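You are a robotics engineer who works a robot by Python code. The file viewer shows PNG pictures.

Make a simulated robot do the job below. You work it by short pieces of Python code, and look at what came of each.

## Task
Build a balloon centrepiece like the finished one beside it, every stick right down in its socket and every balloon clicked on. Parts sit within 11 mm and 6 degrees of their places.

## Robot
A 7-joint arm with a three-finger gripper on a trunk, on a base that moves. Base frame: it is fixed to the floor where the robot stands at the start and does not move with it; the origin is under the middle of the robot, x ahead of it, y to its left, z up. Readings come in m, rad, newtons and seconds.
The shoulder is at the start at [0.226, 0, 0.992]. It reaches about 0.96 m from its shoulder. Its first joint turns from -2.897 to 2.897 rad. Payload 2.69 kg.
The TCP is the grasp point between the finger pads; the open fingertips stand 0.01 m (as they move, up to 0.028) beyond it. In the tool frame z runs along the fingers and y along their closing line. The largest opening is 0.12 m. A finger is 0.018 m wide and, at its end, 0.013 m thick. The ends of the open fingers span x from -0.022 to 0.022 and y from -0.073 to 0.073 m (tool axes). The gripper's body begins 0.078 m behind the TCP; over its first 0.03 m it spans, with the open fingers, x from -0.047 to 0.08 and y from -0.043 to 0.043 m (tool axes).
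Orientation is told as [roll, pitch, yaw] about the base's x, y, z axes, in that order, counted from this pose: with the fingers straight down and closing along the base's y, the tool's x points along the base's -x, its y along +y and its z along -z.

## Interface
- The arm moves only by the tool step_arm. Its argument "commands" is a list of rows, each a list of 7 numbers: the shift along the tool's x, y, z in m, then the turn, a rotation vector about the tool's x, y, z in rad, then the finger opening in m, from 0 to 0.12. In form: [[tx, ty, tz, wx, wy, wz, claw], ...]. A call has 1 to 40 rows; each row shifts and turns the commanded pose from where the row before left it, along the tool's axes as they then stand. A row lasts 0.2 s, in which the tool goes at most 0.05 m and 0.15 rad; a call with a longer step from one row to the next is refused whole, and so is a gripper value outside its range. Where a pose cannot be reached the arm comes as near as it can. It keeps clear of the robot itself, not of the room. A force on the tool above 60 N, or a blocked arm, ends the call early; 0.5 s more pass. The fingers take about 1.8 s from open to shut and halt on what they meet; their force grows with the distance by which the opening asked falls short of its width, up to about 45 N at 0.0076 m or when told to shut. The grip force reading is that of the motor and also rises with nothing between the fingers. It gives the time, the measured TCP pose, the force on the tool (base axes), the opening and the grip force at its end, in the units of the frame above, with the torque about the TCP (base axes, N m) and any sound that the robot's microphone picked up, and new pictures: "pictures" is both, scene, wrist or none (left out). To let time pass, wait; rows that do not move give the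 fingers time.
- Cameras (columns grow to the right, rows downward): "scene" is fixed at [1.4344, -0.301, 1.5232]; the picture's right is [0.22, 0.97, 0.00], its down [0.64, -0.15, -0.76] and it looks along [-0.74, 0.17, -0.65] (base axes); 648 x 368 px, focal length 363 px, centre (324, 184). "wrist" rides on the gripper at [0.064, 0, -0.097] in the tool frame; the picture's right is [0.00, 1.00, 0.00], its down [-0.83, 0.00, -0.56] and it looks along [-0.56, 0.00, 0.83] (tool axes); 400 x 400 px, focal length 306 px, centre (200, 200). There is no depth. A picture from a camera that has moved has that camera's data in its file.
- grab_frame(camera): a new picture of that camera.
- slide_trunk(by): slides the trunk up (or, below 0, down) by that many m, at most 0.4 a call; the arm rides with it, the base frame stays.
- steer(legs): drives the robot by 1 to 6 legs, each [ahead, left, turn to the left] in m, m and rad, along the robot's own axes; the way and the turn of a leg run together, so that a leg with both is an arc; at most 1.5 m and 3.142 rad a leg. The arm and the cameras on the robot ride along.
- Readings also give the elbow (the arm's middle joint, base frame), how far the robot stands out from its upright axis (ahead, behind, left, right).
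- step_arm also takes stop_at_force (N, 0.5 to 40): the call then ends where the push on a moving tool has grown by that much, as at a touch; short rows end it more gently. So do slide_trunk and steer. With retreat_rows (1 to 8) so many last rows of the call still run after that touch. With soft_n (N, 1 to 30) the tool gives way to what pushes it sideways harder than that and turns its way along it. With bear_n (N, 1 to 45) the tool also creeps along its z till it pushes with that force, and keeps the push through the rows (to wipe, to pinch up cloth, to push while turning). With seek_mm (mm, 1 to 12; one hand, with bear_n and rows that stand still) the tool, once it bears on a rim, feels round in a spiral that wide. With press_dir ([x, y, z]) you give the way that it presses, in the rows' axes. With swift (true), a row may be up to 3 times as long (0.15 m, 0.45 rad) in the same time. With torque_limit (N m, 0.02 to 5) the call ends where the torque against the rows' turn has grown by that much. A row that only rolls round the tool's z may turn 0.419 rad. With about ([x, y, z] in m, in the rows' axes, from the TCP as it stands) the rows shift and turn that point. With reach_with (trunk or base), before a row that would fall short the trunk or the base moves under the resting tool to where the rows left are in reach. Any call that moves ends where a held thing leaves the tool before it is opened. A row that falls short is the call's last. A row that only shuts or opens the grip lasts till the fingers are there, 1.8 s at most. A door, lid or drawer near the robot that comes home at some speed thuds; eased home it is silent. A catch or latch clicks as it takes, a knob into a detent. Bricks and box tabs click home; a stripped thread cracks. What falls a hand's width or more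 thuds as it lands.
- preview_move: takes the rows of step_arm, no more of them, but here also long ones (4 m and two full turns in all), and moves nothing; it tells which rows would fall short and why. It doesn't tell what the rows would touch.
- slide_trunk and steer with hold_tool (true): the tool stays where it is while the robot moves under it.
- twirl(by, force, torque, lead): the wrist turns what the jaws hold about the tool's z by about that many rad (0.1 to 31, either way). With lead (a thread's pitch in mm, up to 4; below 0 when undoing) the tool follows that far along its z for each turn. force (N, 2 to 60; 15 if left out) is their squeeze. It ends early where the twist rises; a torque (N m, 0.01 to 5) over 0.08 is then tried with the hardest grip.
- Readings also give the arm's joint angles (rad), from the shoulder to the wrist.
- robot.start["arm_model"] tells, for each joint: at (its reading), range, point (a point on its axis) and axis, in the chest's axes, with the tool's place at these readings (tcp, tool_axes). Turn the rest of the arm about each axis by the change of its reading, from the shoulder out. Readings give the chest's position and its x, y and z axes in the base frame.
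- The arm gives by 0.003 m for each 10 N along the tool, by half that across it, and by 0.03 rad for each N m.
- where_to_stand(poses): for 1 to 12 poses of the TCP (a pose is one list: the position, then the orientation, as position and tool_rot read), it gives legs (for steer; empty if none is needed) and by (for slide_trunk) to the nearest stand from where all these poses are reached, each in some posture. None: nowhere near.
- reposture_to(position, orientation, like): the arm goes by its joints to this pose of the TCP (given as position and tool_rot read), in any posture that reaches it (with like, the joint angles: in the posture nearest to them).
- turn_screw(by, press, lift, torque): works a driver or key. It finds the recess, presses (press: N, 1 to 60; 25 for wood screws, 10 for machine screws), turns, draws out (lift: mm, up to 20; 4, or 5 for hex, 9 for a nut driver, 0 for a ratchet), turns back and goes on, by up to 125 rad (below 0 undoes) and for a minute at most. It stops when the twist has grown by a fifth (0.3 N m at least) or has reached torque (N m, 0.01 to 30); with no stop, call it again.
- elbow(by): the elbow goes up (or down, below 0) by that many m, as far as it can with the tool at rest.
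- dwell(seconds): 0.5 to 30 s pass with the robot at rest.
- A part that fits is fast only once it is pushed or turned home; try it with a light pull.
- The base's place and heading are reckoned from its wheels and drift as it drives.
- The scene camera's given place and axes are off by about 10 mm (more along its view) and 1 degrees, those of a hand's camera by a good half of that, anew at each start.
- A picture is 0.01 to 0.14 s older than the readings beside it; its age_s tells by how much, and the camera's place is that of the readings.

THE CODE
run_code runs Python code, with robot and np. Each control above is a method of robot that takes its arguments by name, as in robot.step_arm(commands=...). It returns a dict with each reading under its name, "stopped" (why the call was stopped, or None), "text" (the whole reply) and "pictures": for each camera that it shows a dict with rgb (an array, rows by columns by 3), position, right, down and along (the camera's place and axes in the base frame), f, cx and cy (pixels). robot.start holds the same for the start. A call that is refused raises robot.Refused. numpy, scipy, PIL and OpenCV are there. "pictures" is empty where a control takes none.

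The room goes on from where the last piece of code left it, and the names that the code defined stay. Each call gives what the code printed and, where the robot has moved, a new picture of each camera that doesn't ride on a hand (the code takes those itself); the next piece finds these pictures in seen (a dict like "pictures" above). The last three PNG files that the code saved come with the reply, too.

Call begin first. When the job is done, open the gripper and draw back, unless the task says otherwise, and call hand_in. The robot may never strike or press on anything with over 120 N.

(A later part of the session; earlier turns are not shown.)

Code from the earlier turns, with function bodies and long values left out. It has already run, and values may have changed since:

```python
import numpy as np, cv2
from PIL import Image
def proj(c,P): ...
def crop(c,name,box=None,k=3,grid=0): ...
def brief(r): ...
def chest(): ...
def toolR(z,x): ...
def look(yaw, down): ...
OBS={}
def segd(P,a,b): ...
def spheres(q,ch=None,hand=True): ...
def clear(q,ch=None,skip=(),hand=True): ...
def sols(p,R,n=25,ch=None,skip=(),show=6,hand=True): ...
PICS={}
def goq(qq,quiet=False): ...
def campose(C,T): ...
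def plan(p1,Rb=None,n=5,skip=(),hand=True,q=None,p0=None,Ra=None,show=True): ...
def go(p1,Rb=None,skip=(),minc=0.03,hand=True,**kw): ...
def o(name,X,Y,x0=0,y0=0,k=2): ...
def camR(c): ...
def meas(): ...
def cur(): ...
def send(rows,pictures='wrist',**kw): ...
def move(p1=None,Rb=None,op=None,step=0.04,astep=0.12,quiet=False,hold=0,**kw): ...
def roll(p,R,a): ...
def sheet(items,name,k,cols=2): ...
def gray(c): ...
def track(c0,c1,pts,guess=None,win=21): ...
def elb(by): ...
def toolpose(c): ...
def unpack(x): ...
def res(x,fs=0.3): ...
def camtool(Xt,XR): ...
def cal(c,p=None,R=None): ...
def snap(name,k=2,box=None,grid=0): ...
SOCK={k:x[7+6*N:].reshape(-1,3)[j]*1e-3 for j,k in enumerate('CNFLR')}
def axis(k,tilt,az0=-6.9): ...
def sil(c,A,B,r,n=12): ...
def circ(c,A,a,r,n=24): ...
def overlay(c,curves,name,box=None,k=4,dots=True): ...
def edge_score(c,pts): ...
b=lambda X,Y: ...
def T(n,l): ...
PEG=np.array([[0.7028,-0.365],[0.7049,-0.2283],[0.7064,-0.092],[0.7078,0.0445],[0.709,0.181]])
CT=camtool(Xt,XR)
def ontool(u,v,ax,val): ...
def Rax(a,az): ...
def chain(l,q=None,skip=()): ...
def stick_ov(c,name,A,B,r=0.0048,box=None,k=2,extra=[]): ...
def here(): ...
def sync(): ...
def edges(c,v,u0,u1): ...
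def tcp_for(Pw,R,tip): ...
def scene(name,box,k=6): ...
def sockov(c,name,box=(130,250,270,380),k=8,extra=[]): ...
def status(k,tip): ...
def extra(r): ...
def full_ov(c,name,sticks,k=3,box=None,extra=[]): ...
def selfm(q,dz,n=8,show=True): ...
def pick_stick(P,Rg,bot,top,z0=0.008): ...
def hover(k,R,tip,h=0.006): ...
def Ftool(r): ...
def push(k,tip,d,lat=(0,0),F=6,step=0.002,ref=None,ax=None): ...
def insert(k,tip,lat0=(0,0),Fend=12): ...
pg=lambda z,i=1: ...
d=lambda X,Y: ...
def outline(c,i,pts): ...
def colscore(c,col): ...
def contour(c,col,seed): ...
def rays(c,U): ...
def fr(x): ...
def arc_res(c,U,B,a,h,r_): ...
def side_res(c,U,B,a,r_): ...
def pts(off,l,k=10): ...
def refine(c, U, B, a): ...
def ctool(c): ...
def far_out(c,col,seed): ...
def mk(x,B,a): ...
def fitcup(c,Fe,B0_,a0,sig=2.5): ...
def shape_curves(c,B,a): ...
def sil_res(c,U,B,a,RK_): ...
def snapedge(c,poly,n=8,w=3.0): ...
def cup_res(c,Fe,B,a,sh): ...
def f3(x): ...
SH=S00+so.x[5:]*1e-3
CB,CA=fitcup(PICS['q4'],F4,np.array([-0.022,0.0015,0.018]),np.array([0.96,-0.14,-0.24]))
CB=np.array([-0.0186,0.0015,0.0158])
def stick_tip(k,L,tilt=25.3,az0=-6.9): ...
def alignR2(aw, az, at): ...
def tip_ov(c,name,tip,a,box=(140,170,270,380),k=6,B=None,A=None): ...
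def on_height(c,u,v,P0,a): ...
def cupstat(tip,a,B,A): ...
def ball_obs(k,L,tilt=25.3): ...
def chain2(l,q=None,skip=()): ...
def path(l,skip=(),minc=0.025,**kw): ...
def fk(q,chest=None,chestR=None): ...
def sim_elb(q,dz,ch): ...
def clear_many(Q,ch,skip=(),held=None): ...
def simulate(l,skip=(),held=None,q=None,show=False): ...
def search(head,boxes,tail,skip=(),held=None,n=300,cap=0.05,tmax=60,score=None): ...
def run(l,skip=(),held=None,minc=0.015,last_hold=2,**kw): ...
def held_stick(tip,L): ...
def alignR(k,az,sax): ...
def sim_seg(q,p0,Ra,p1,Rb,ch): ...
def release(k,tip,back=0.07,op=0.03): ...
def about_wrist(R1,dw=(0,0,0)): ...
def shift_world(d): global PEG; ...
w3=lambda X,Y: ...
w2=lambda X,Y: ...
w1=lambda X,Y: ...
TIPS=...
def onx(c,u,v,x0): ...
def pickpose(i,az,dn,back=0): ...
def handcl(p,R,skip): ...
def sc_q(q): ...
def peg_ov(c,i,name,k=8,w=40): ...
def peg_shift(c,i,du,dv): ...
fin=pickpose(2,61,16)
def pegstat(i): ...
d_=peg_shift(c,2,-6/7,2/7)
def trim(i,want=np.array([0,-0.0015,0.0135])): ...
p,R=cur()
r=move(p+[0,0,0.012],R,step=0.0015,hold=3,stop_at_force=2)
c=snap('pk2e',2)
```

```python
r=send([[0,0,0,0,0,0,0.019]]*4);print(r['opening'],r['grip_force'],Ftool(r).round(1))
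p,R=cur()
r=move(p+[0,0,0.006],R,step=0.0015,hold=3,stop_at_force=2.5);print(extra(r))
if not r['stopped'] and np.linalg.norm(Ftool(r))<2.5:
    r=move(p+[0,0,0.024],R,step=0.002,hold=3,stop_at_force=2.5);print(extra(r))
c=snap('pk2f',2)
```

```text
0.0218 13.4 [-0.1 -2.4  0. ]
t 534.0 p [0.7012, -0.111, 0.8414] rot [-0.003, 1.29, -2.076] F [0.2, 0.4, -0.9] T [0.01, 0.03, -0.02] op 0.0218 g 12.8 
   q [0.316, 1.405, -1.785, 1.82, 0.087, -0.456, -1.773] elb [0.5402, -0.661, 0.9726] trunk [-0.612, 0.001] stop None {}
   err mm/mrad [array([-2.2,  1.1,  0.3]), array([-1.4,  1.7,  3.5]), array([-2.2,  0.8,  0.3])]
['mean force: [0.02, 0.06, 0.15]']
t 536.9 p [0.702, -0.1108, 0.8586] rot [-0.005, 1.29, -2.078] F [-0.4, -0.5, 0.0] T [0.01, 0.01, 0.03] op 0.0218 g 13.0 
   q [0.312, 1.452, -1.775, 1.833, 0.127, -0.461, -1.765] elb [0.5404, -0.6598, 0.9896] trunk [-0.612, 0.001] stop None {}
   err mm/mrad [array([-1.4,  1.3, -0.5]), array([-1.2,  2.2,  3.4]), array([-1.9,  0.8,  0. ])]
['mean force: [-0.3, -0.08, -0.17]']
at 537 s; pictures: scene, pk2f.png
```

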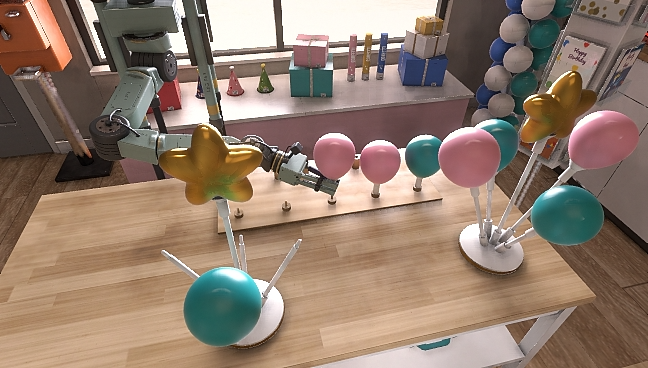

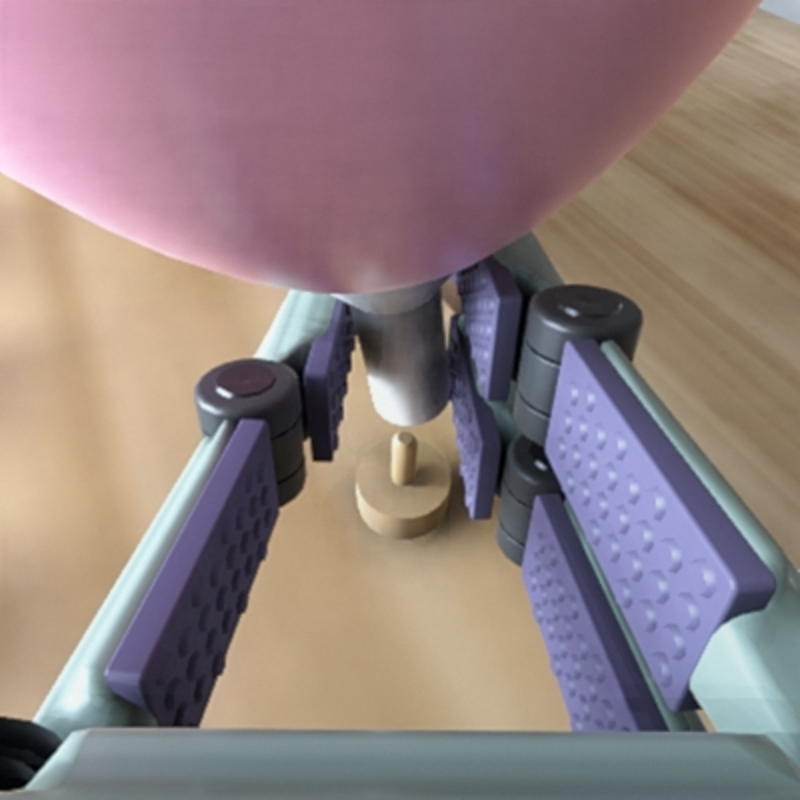

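```python
r=send([[0,0,0,0,0,0,0.0155]]*5);print(r['opening'],r['grip_force'],Ftool(r).round(1))
OBS.pop('b2',None)
p,R=cur();r=move(p+[0,0,0.03],R,step=0.01,hold=2,quiet=True)
c=snap('pk2g',2)
print(SH)
overlay(c,[circ(CT,CB,CA,0.009,50),circ(CT,CB+0.034*CA,CA,0.009,50)],'pk2gz.png',(150,120,250,230),8);
```

```text
0.0218 25.9 [-0.  -0.1  0. ]
[0.009  0.0343 0.0017 0.001  0.0008 0.0008 0.0009 0.0004]
at 540 s; pictures: scene, pk2g.png, pk2gz.png
```

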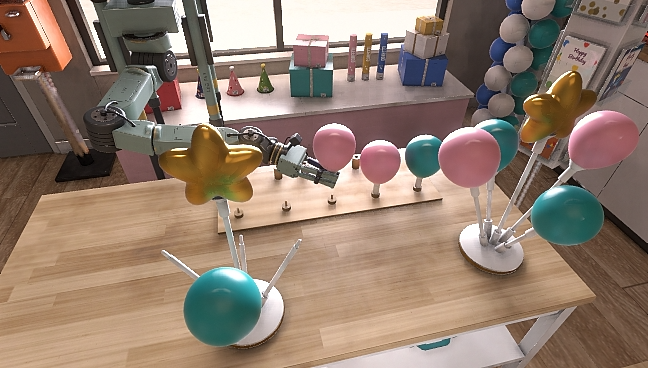

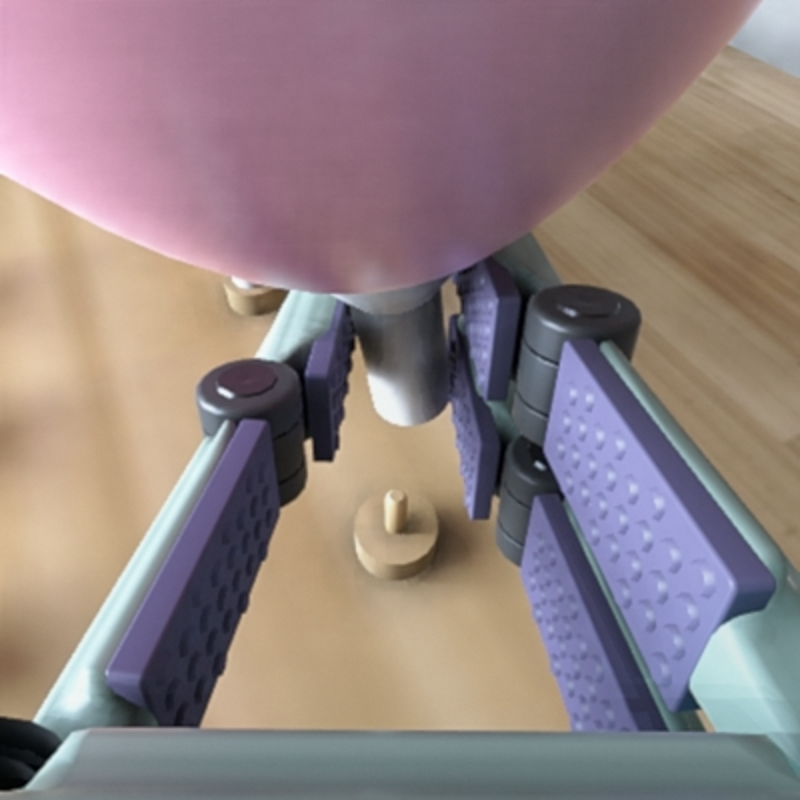

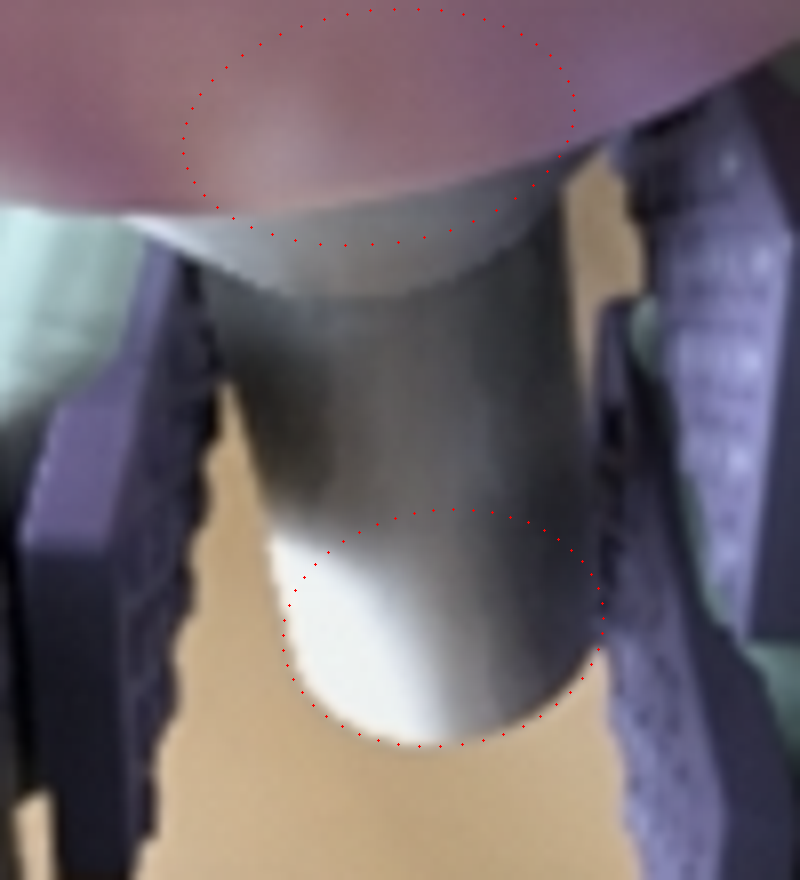

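```python
z8=lambda L:np.array(L,float)/8+[150,120]
z2=lambda L:np.array(L,float)/2
Fe={'bot':snapedge(c,z8([(295,675),(340,725),(430,748),(520,722),(590,660)]),10,1.5),
 'side':np.vstack([snapedge(c,z8([(236,400),(262,500),(285,620)]),4,1.5),snapedge(c,z8([(563,215),(572,300),(582,390)]),3,1.5)]),
 'jun':snapedge(c,z8([(215,268),(290,294),(370,298),(450,282),(520,240)]),6,1.5),
 'out':np.vstack([snapedge(c,z2([(4,178),(100,226),(200,267),(270,286)]),8,3),snapedge(c,z2([(540,226),(610,168),(690,88),(756,5)]),8,3)])}
B2,A2=fitcup(c,Fe,CB,CA,sig=5)
B2b,A2b=fitcup(c,Fe,CB+[-0.003,0,0.003],CA,sig=2.5)
overlay(c,[circ(CT,B2,A2,0.009,50),circ(CT,B2+0.034*A2,A2,0.009,50)]+shape_curves(CT,B2,A2)[2:]+list(Fe.values()),'pk2gz.png',(0,0,400,240),3);
```

```text
fit [ -2.7   0.4   4.5 -27.  -72.5] +- [0.3 0.1 0.4 1.  1. ] res 0.76 
B [-0.0213  0.0019  0.0203] a [ 0.9461 -0.1404 -0.2918] pitch 17.1 roll 8.1
fit [  0.3   0.4   1.5 -27.  -72.5] +- [0.3 0.1 0.4 1.  1. ] res 0.75 
B [-0.0213  0.0019  0.0203] a [ 0.9461 -0.1404 -0.2918] pitch 17.1 roll 8.1
at 540 s; pictures: pk2gz.png
```

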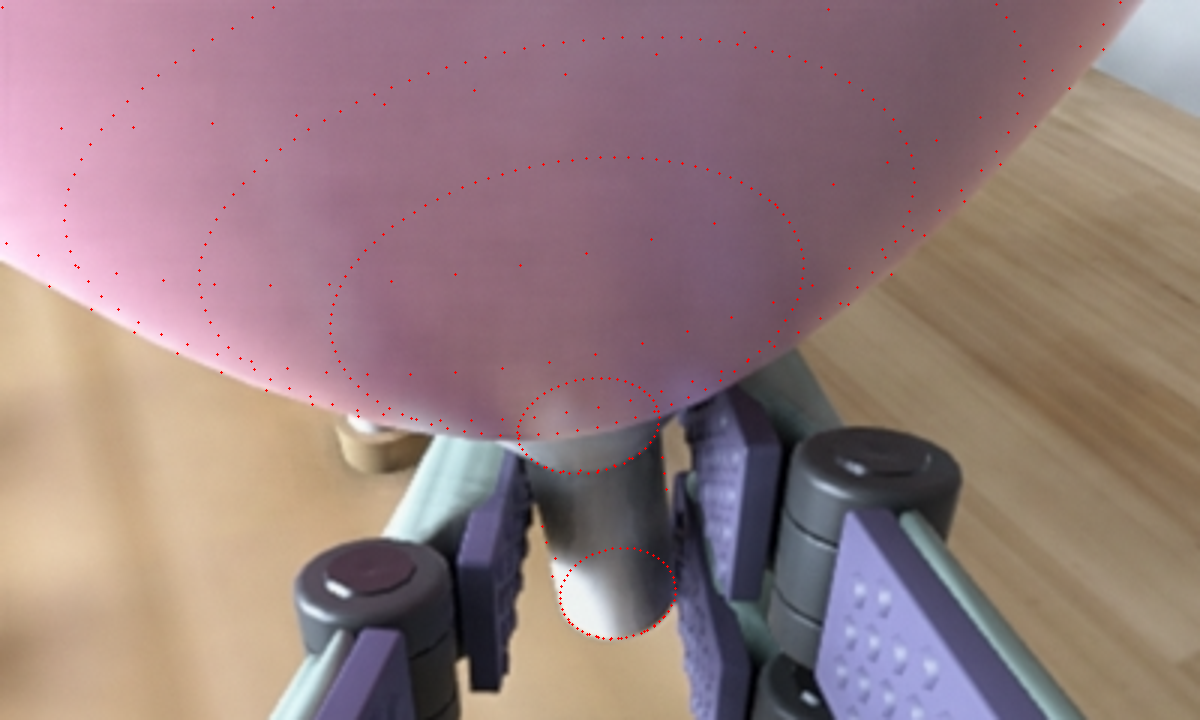

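```python
ims=[]
for n_ in ('star_h1','star_done'):
    cc=PICS[n_];row=[]
    for k_ in ('L','R'):
        a_=TIPS[k_]-SOCK[k_];a_/=np.linalg.norm(a_)
        uv=proj(cc,TIPS[k_][None])[0];x0=int(uv[0])-(12 if k_=='L' else 38);y0=int(uv[1])-15;print(n_,k_,x0,y0)
        row.append(tip_ov(cc,None,TIPS[k_],a_,box=(x0,y0,x0+50,y0+45),k=10))
    ims.append(np.hstack(row))
Image.fromarray(np.vstack(ims)).save('LR.png')
full_ov(PICS['star_h1'],'fo.png',{'L':0.186,'R':0.186,'N':0.106});
```

```text
star_h1 L 65 212
star_h1 R 250 215
star_done L 36 230
star_done R 313 236
at 540 s; pictures: LR.png, fo.png
```

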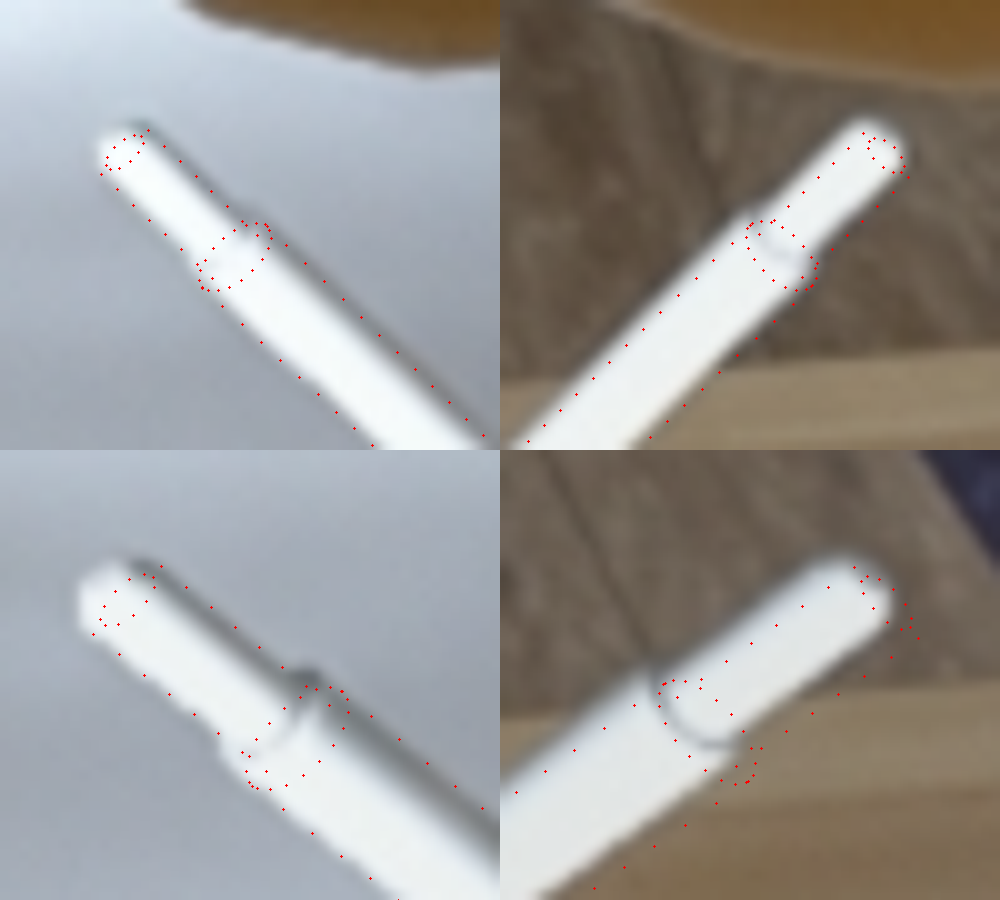

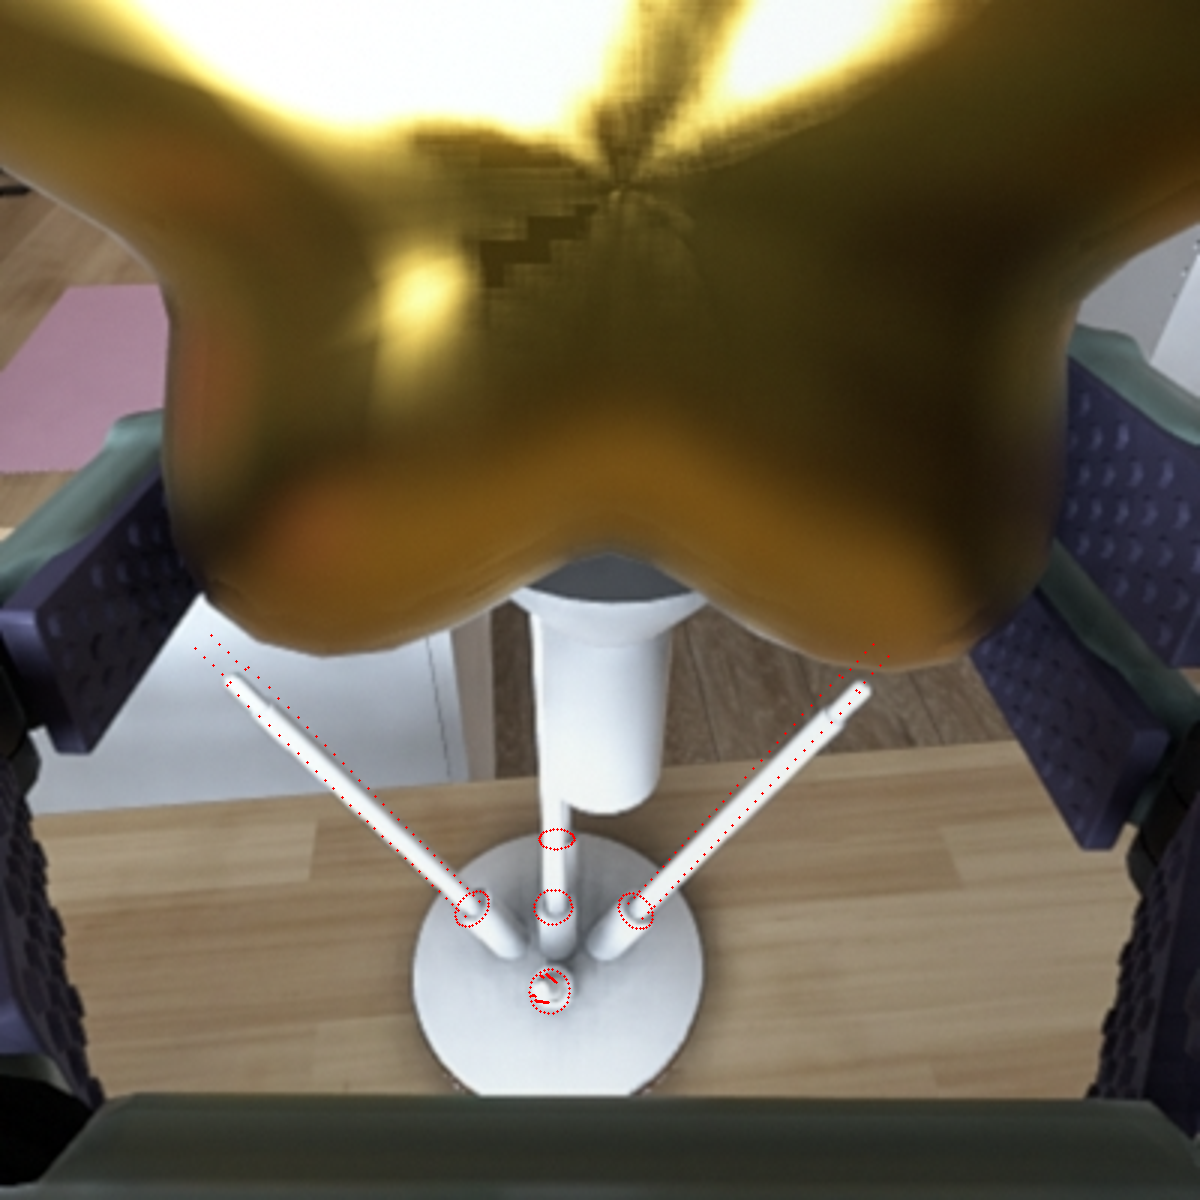

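```python
def held_ball(B,A): return np.array([[*(B+0.005*A),0.01],[*(B+0.04*A),0.018],[*(B+0.085*A),0.046],[*(B+0.117*A),0.056]])
HB=held_ball(B2,A2)
aL=TIPS['L']-SOCK['L'];aL/=np.linalg.norm(aL);print(aL,np.degrees(np.arccos(aL[2])))
p,R=cur()
for az in (5,15,25,35):
    RL=alignR2(aL,az,A2);pL=tcp_for(TIPS['L']+0.028*aL,RL,B2)
    L2=[(np.array([0.70,-0.16,1.02]),look(55,16)),(pL-0.12*RL[:,2]+[0,0,0.02],RL),(pL,RL),(pL-0.048*aL,RL)]
    print(az,RL[:,2].round(2));out=simulate(L2,('L',),HB,show=True)
```

```text
[0.0436 0.4181 0.9074] 24.856229570783672
5 [ 0.91  0.08 -0.4 ]
   [ 0.7  -0.16  1.02] [ 0.44  1.86 -1.63  2.01  0.49 -0.56 -1.7 ] elb [ 0.52 -0.7   1.14] margin 0.31 (np.float64(0.043374573198528034), 'b3')
   [ 0.899 -0.242  1.136] [ 0.1   1.97 -1.57  1.31  0.88 -1.21 -2.17] elb [ 0.53 -0.58  1.18] margin 0.18 (np.float64(0.07216619630180512), 'S1')
   [ 1.009 -0.233  1.067] [-0.13  1.8  -1.65  0.77  0.84 -0.93 -2.36] elb [ 0.54 -0.5   1.12] margin 0.21 (np.float64(0.050352192596518436), 'S1')
   [ 1.006 -0.253  1.024] [-0.03  1.76 -1.69  0.92  0.77 -0.92 -2.24] elb [ 0.55 -0.54  1.1 ] margin 0.38 (np.float64(0.05195498588052688), 'S2')
15 [ 0.85  0.23 -0.47]
   [ 0.7  -0.16  1.02] [ 0.44  1.86 -1.63  2.01  0.49 -0.56 -1.7 ] elb [ 0.52 -0.7   1.14] margin 0.31 (np.float64(0.043374573198528034), 'b3')
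   [ 0.907 -0.262  1.144] [ 0.21  1.97 -1.5   1.31  1.07 -1.06 -2.39] elb [ 0.52 -0.62  1.18] margin 0.17 (np.float64(0.054847232127828605), 'S1')
   [ 1.01  -0.235  1.068] [-0.07  1.8  -1.59  0.77  1.05 -0.84 -2.63] elb [ 0.54 -0.53  1.12] margin 0.21 (np.float64(0.04076217408008054), 'S1')
   [ 1.007 -0.255  1.025] [ 0.03  1.76 -1.62  0.92  0.98 -0.81 -2.51] elb [ 0.55 -0.56  1.1 ] margin 0.38 (np.float64(0.03733928344880483), 'S2')
25 [ 0.77  0.36 -0.52]
   [ 0.7  -0.16  1.02] [ 0.44  1.86 -1.63  2.01  0.49 -0.56 -1.7 ] elb [ 0.52 -0.7   1.14] margin 0.31 (np.float64(0.043374573198528034), 'b3')
   [ 0.918 -0.28   1.152] [ 0.27  1.97 -1.46  1.22  1.33 -0.95 -2.69] elb [ 0.52 -0.64  1.18] margin 0.17 (np.float64(0.03765404046780357), 'S1')
   [ 1.011 -0.236  1.069] [-0.06  1.79 -1.54  0.68  1.34 -0.8  -2.97] elb [ 0.54 -0.53  1.12] margin 0.03 (np.float64(0.02730627212818749), 'S1')
   [ 1.009 -0.256  1.025] [ 0.05  1.75 -1.58  0.85  1.27 -0.75 -2.86] elb [ 0.55 -0.57  1.1 ] margin 0.07 (np.float64(0.02060586533241447), 'S2')
35 [ 0.67  0.47 -0.57]
   [ 0.7  -0.16  1.02] [ 0.44  1.86 -1.63  2.01  0.49 -0.56 -1.7 ] elb [ 0.52 -0.7   1.14] margin 0.31 (np.float64(0.043374573198528034), 'b3')
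   [ 0.932 -0.294  1.158] [ 0.27  1.97 -1.46  1.06  1.64 -0.92 -3.05] elb [ 0.52 -0.64  1.18] margin -0.05 (np.float64(0.019840844816749272), 'S1')
   [ 1.012 -0.238  1.07 ] [-0.13  1.79 -1.49  0.43  1.66 -0.84 -3.4 ] elb [ 0.54 -0.5   1.12] margin -0.40 (np.float64(0.010640714447662358), 'S1')
   [ 1.01  -0.258  1.026] [ 0.02  1.75 -1.54  0.69  1.6  -0.76 -3.27] elb [ 0.55 -0.56  1.1 ] margin -0.32 (np.float64(0.005314330812941925), 'S2')
at 540 s; pictures: none, as the robot has not moved
```

```python
RL=alignR2(aL,2,A2);pL=tcp_for(TIPS['L']+0.028*aL,RL,B2)
L2=[(np.array([0.69,-0.16,1.03]),look(55,16)),(pL-0.12*RL[:,2]+[0,0,0.015],RL),(pL,RL)]
print(simulate(L2,(),HB,show=True)[:2])
r=run(L2[:2],(),HB,step=0.025,astep=0.08)
c1=snap('pLa',2)
if r: r=run(L2[2:],('L',),HB,step=0.015,astep=0.08)
c=snap('pLb',2);cupstat(TIPS['L'],aL,B2,A2)
tip_ov(c,'pLbz.png',TIPS['L'],aL,B=B2,A=A2,box=(160,160,260,300),k=8);
```

```text
[ 0.69 -0.16  1.03] [ 0.45  1.88 -1.61  2.04  0.52 -0.58 -1.69] elb [ 0.52 -0.7   1.15] margin 0.29 (np.float64(0.043026653042103104), 'b3')
   [ 0.897 -0.236  1.128] [ 0.06  1.97 -1.61  1.3   0.84 -1.25 -2.1 ] elb [ 0.53 -0.57  1.18] margin 0.18 (np.float64(0.07724953578160088), 'S1')
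   [ 1.008 -0.232  1.067] [-0.16  1.8  -1.69  0.75  0.8  -0.96 -2.3 ] elb [ 0.54 -0.49  1.12] margin 0.21 (np.float64(0.015409561325379316), 'L')
(np.float64(0.015409561325379316), np.float64(0.18049117532565728))
0 cl 0.043 [0.457, 1.888, -1.6, 2.037, 0.536, -0.56, -1.703] elb [0.5126, -0.7027, 1.1478] None []
1 cl 0.077 [0.061, 1.918, -1.525, 1.295, 0.778, -1.286, -2.147] elb [0.5353, -0.5695, 1.1583] None []
0 cl 0.053 [-0.152, 1.763, -1.58, 0.754, 0.723, -0.984, -2.337] elb [0.539, -0.4971, 1.1019] None []
cup above tip 28.2 off [-0.5 -1.6 -0.8] axis err mrad [-1. -5. -0.]
at 546 s; pictures: scene, pLa.png, pLb.png, pLbz.png
```

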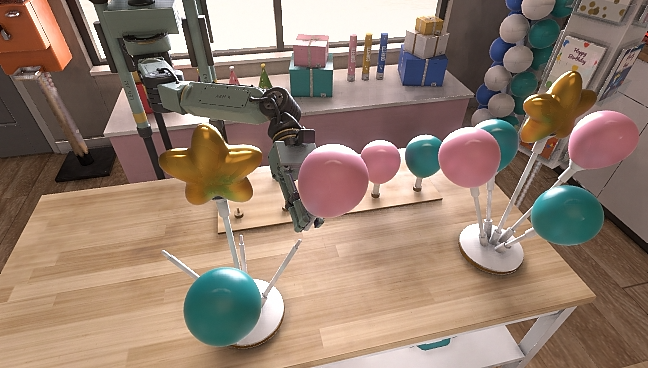

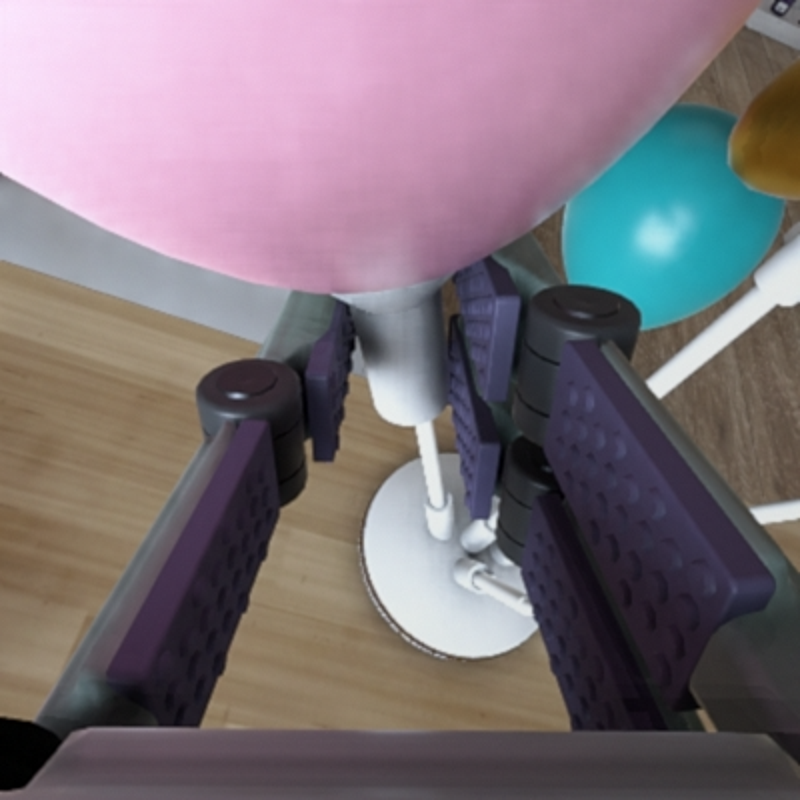

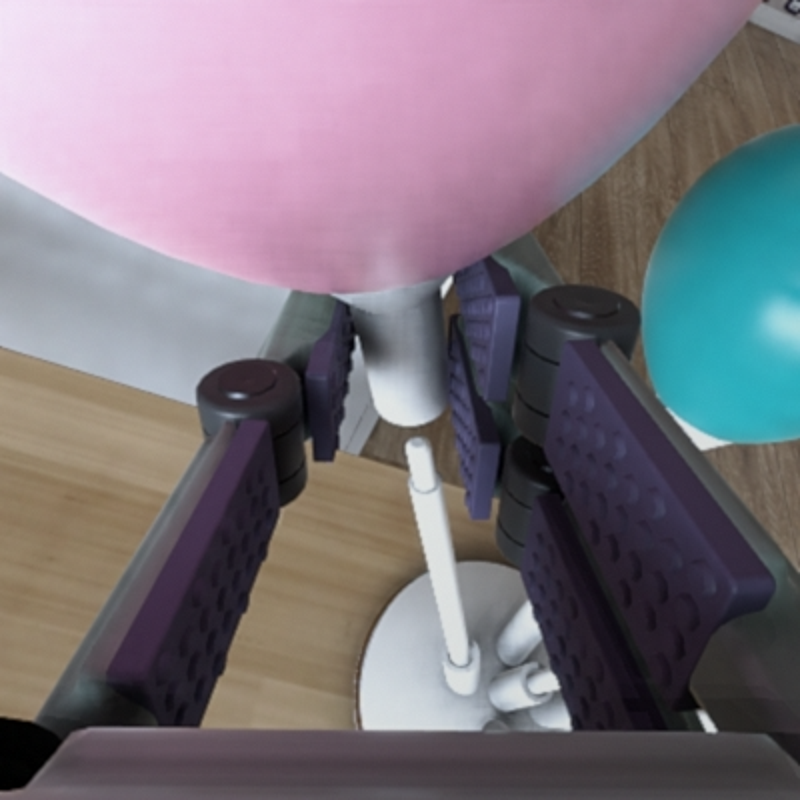

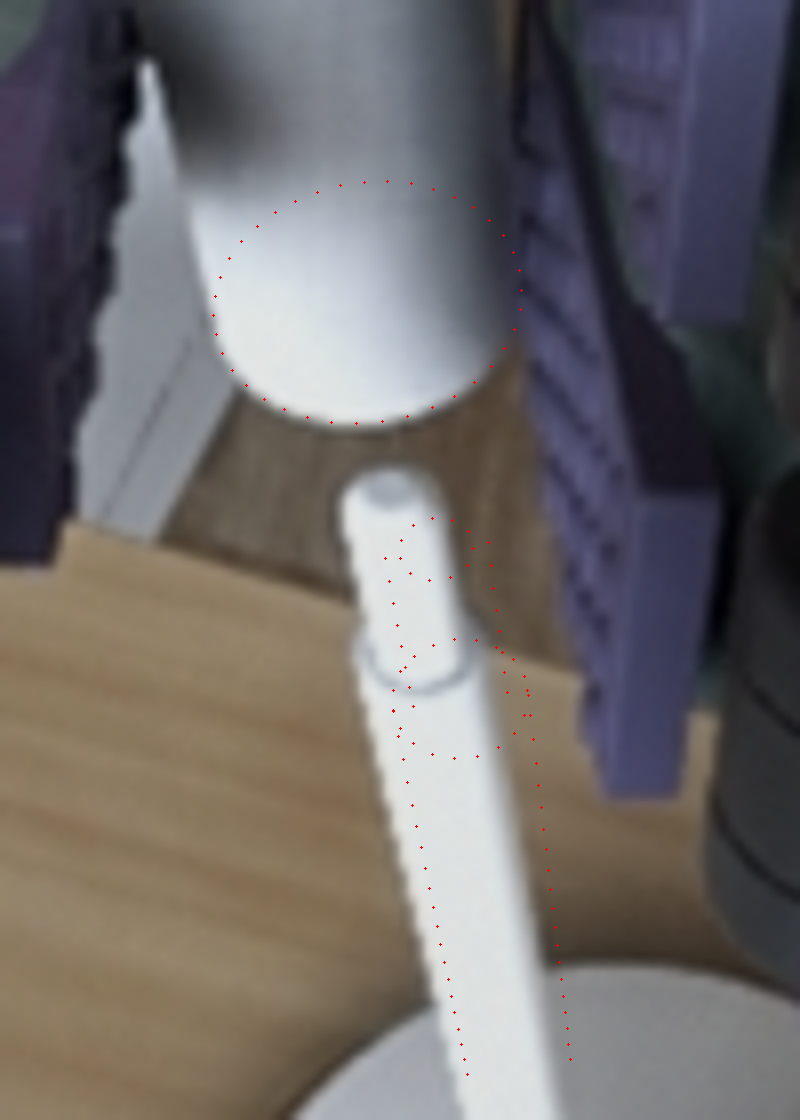

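```python
def side_views(k_,a_,dy=(0.02,-0.02),dz=0.0,up=0.0):
    p,R=cur();ims=[];out=[]
    for n_,d_ in zip(('sA','sB'),dy):
        move(p+R@np.array([0,d_,dz])+up*a_,R,step=0.012,hold=2,quiet=True);cc=snap(n_,0)
        uv=proj(cc,TIPS[k_][None])[0];x0=int(uv[0])-30;y0=int(uv[1])-25;print(n_,x0,y0);out.append((x0,y0))
        ims.append(tip_ov(cc,None,TIPS[k_],a_,box=(x0,y0,x0+60,y0+80),k=8))
    Image.fromarray(np.hstack(ims)).save('sAB.png');return out
t_=on_height(c,160+420/8,160+640/8,TIPS['L']-0.02*aL,aL)+0.02*aL;print(t_,t_-TIPS['L']);TL0=TIPS['L'].copy();TIPS['L']=t_
pL0=cur()[0]
bx=side_views('L',aL,(0.02,-0.008))
crop(PICS['sA'],'sA.png',None,2);crop(PICS['sB'],'sB.png',None,2);
```

```text
[ 1.0232 -0.2482  1.014 ] [ 0.0046  0.0032 -0.0017]
sA 143 196
sB 195 198
at 548 s; pictures: scene, sAB.png, sA.png, sB.png
```

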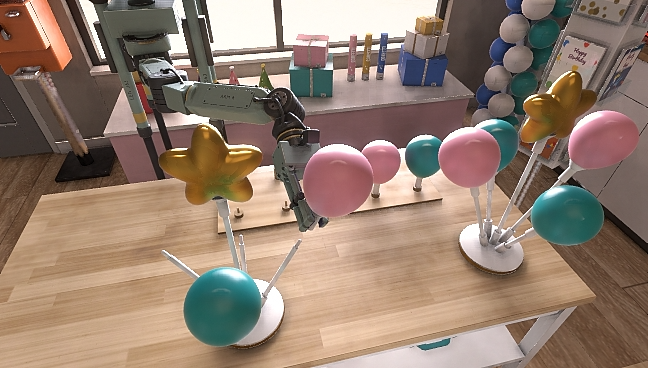

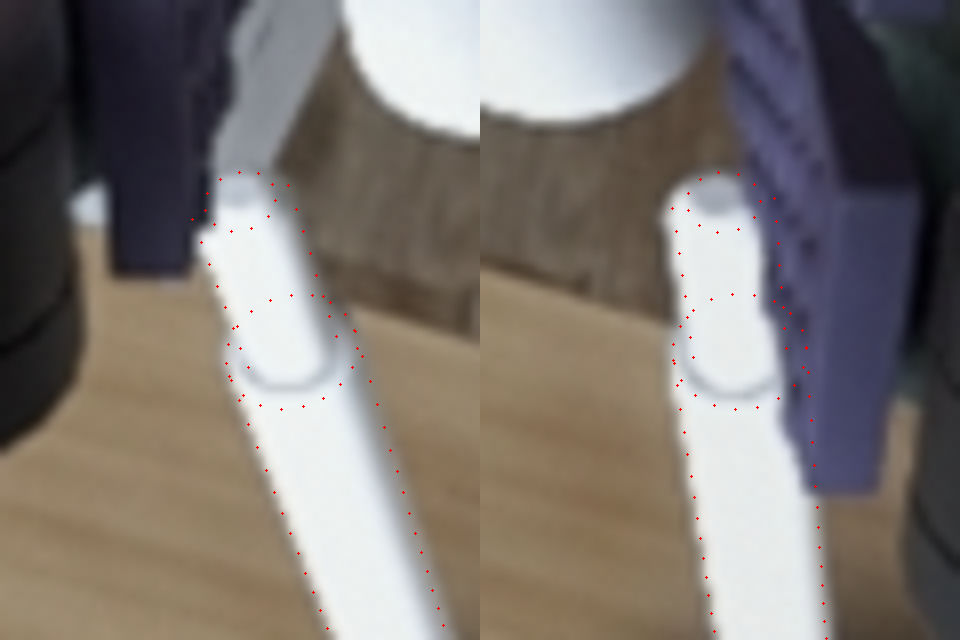

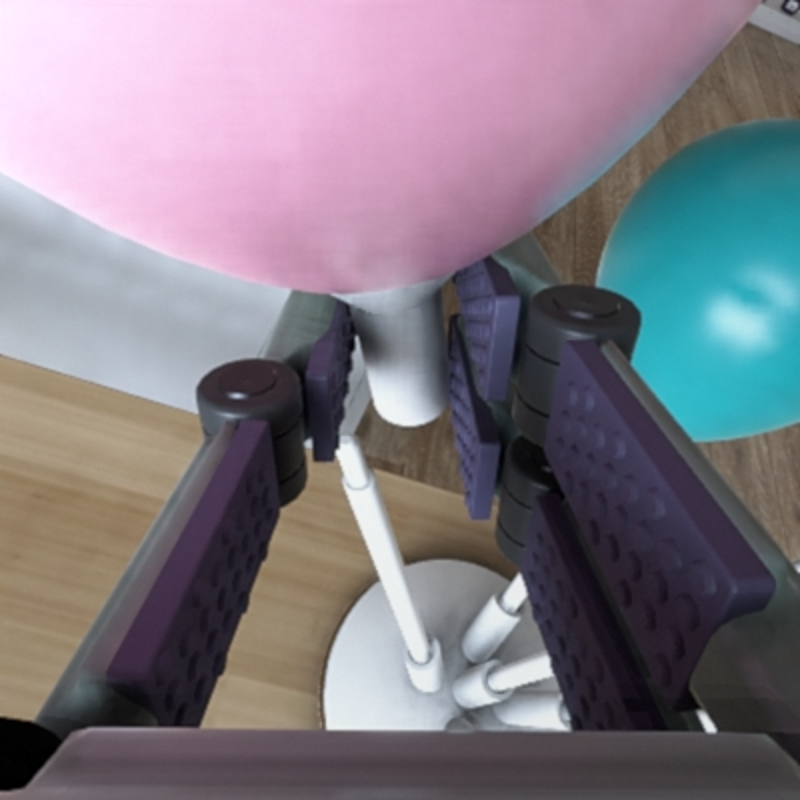

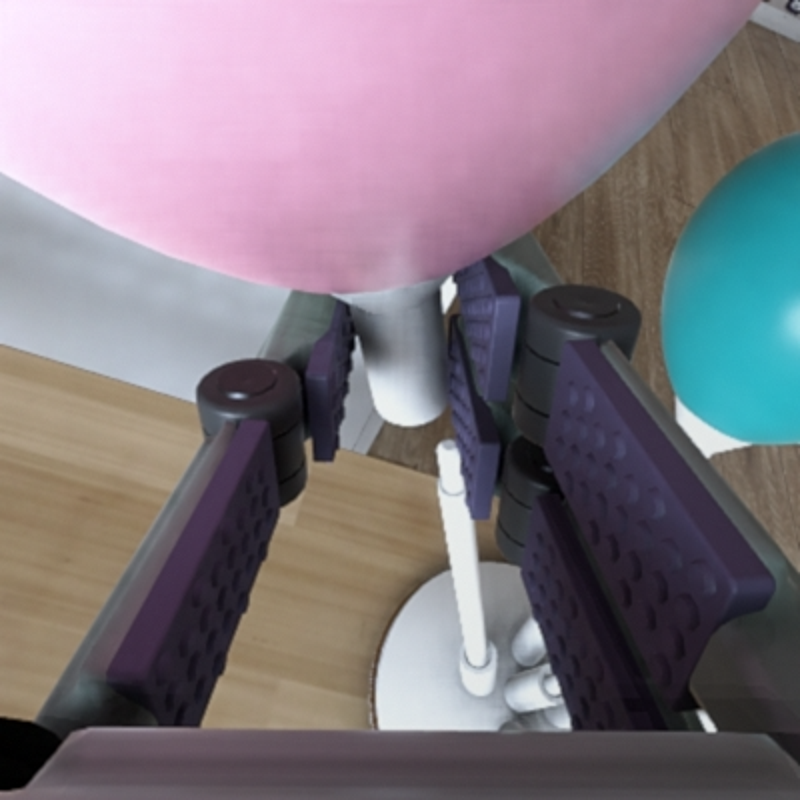

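```python
def tip_shift(c,k_,a_,du,dv):
    S_=TIPS[k_]-0.02*a_;uv=proj(c,S_[None])[0];n_=on_height(c,uv[0]+du,uv[1]+dv,S_,a_);print('tip shift',((n_-S_)*1000).round(1));TIPS[k_]=TIPS[k_]+n_-S_
tip_shift(PICS['sB'],'L',aL,-0.6,-1.0)
move(tcp_for(TIPS['L']+0.026*aL,RL,B2),RL,step=0.008,hold=2,quiet=True)
move(tcp_for(TIPS['L']+0.014*aL,RL,B2),RL,step=0.004,hold=3,quiet=True,stop_at_force=2)
h,off=cupstat(TIPS['L'],aL,B2,A2)
c=snap('pLc',0)
tip_ov(c,'pLcz.png',TIPS['L'],aL,B=B2,A=A2,box=(160,160,260,300),k=8);
```

```text
tip shift [ 0.7  0.4 -0.2]
cup above tip 14.2 off [-0.8 -2.8 -1.4] axis err mrad [-0. -3.  0.]
at 551 s; pictures: scene, pLcz.png
```

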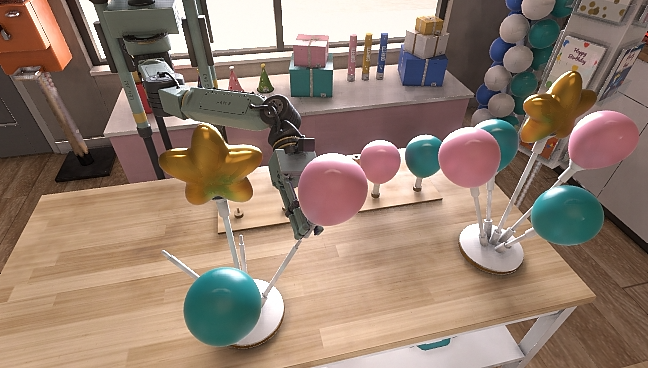

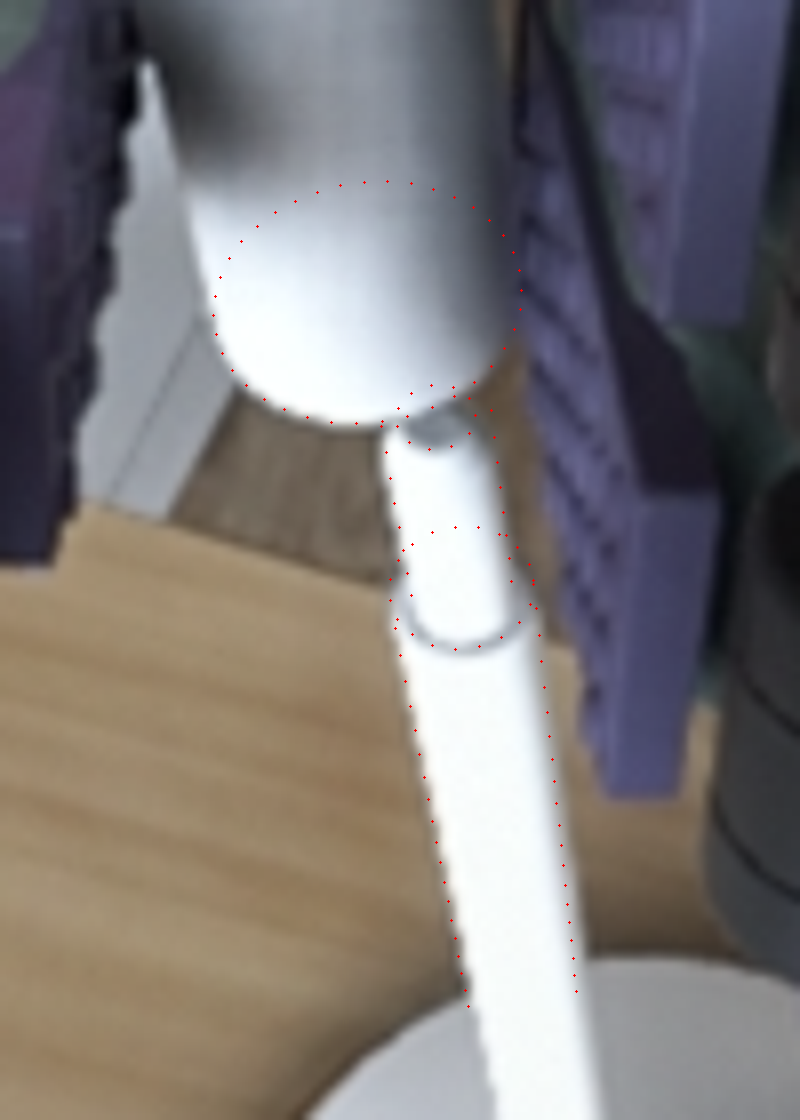

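```python
tip_shift(c,'L',aL,0,0.6)
def servo(k_,a_,B,A,htarget,F=2,gain=0.85,step=0.002):
    p,R=here();d_=p+R@B-TIPS[k_];h=d_@a_;off=d_-h*a_
    pc,Rc=cur();r=move(pc-gain*off-(h-htarget)*a_,Rc,step=step,hold=4,stop_at_force=F,quiet=True)
    p,R=here();d_=p+R@B-TIPS[k_];h=d_@a_;off=R.T@(d_-h*a_);Ft=Ftool(r)
    print('h %.1f'%(h*1000),'off',(off*1000).round(1),'Fax %.1f'%(Ft@A),'Ftool',Ft.round(1),'op',r['opening'],r['stopped'],[e for e in extra(r) if not e.startswith('mean force')]);return r,h,off,Ft@A
servo('L',aL,B2,A2,0.009);servo('L',aL,B2,A2,0.004)
c=snap('pLd',0)
tip_ov(c,'pLdz.png',TIPS['L'],aL,B=B2,A=A2,box=(160,160,260,300),k=8);
```

```text
tip shift [-0.4 -0.   0. ]
h 8.7 off [0.1 0.  0.3] Fax -0.0 Ftool [ 0.  -0.4  0.3] op 0.0218 None []
h 5.4 off [ 0.1 -0.9  0.6] Fax -0.0 Ftool [ 0.  -0.1  0.2] op 0.0218 None []
at 554 s; pictures: scene, pLdz.png
```

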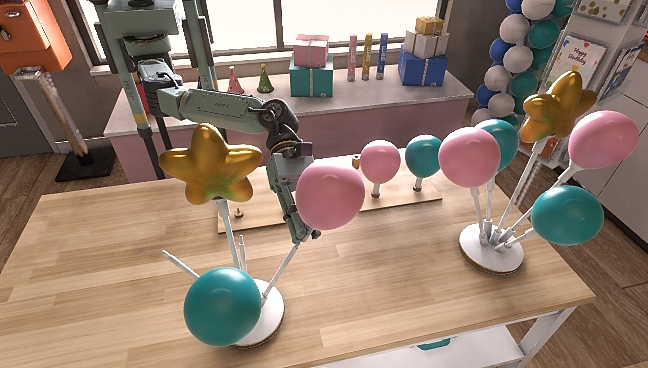

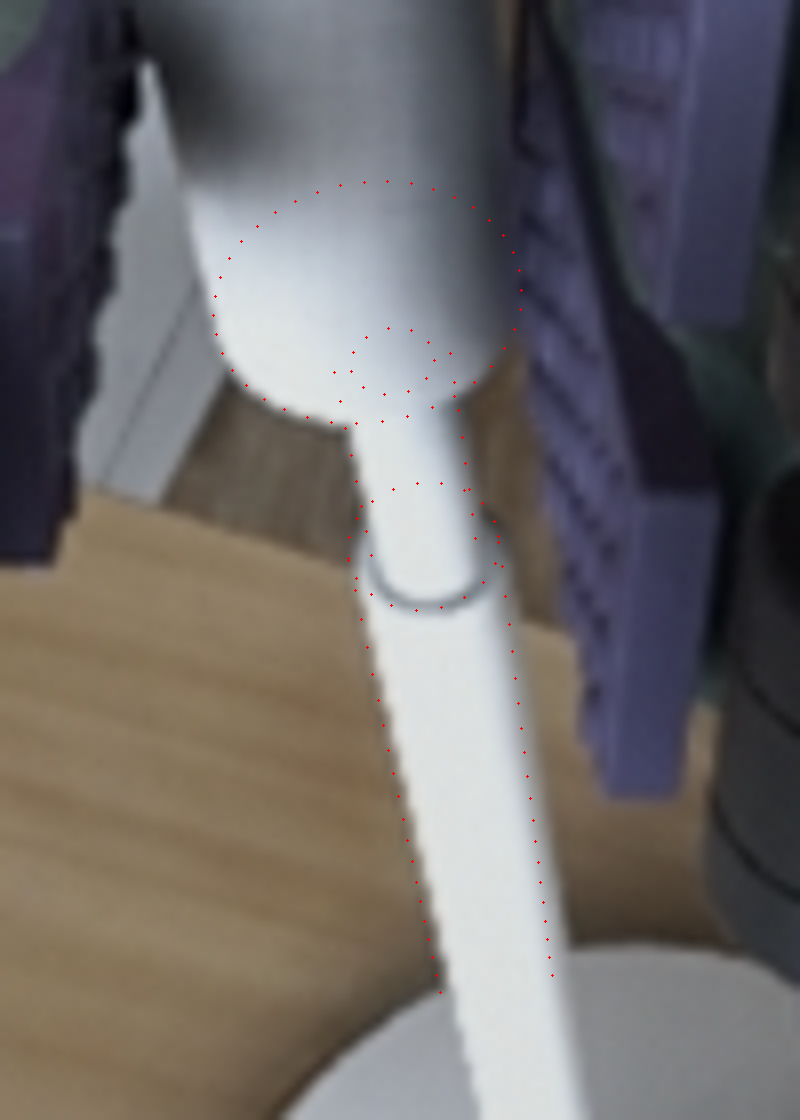

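```python
for ht in (0.001,-0.004,-0.009,-0.014):
    r,h,off,fa=servo('L',aL,B2,A2,ht,gain=0.7)
    if r['stopped'] or fa>1.5: break
c=snap('pLe',0)
tip_ov(c,'pLez.png',TIPS['L'],aL,B=B2,A=A2,box=(160,160,260,300),k=8);
```

```text
h 0.7 off [-0.1 -0.6 -0.2] Fax -0.4 Ftool [-0.5  0.2 -0.1] op 0.0218 None []
h -4.9 off [ 0.1  0.6 -0. ] Fax 0.0 Ftool [-0.  -0.3 -0. ] op 0.0218 None []
h -8.3 off [ 0.   0.6 -0.2] Fax 0.1 Ftool [ 0.1 -0.3  0.1] op 0.0218 None []
h -13.9 off [ 0.1 -0.8  0.6] Fax -0.2 Ftool [-0.1  0.4  0.1] op 0.0218 None []
at 560 s; pictures: scene, pLez.png
```

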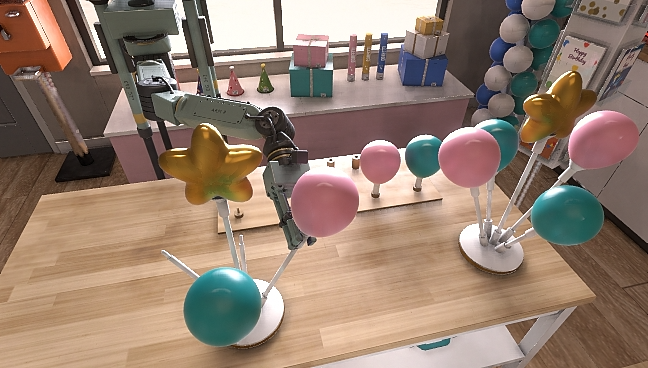

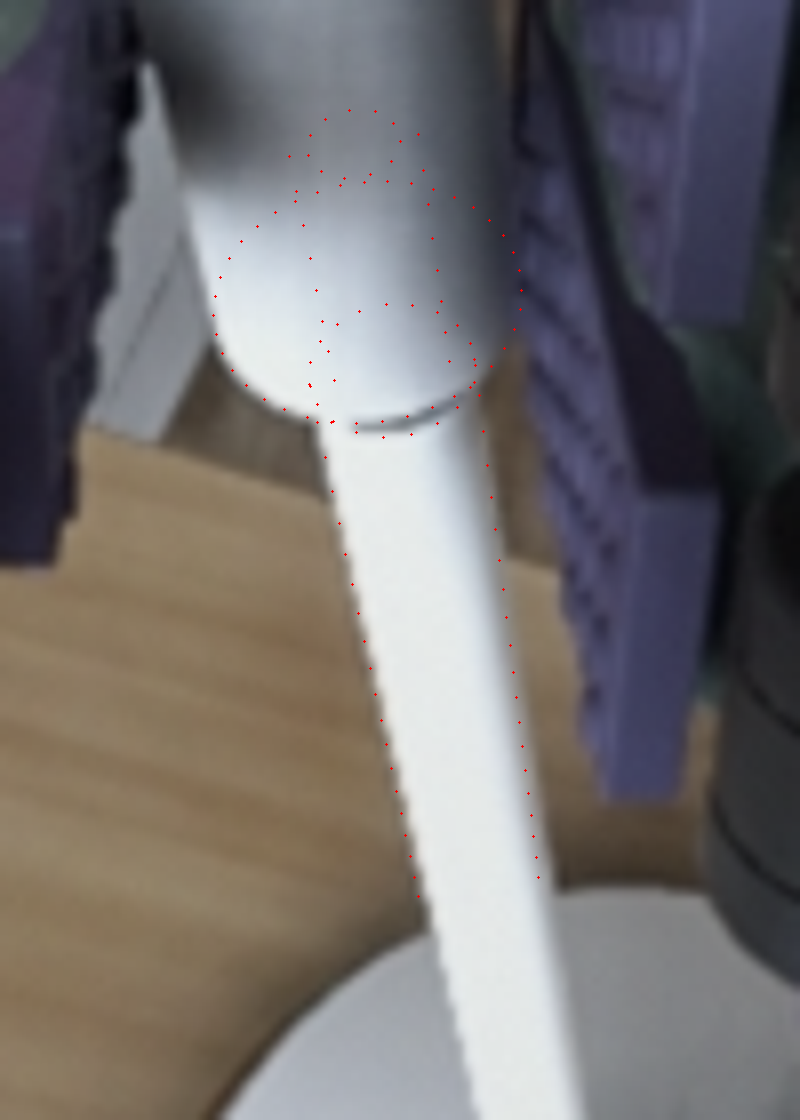

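```python
for ht in (-0.018,-0.0215,-0.023,-0.024):
    r,h,off,fa=servo('L',aL,B2,A2,ht,gain=0.5,F=5)
    if r['stopped'] or fa>4.5 or 'heard' in r['text']: break
c=snap('pLf',2)
```

```text
h -17.6 off [0.2 0.8 0.4] Fax -0.1 Ftool [-0.1  0.2 -0.1] op 0.0218 None []
h -20.9 off [-0.1  0.1 -0.5] Fax 2.1 Ftool [ 1.8  0.4 -1.4] op 0.0218 None ['heard: snap']
at 563 s; pictures: scene, pLf.png
```

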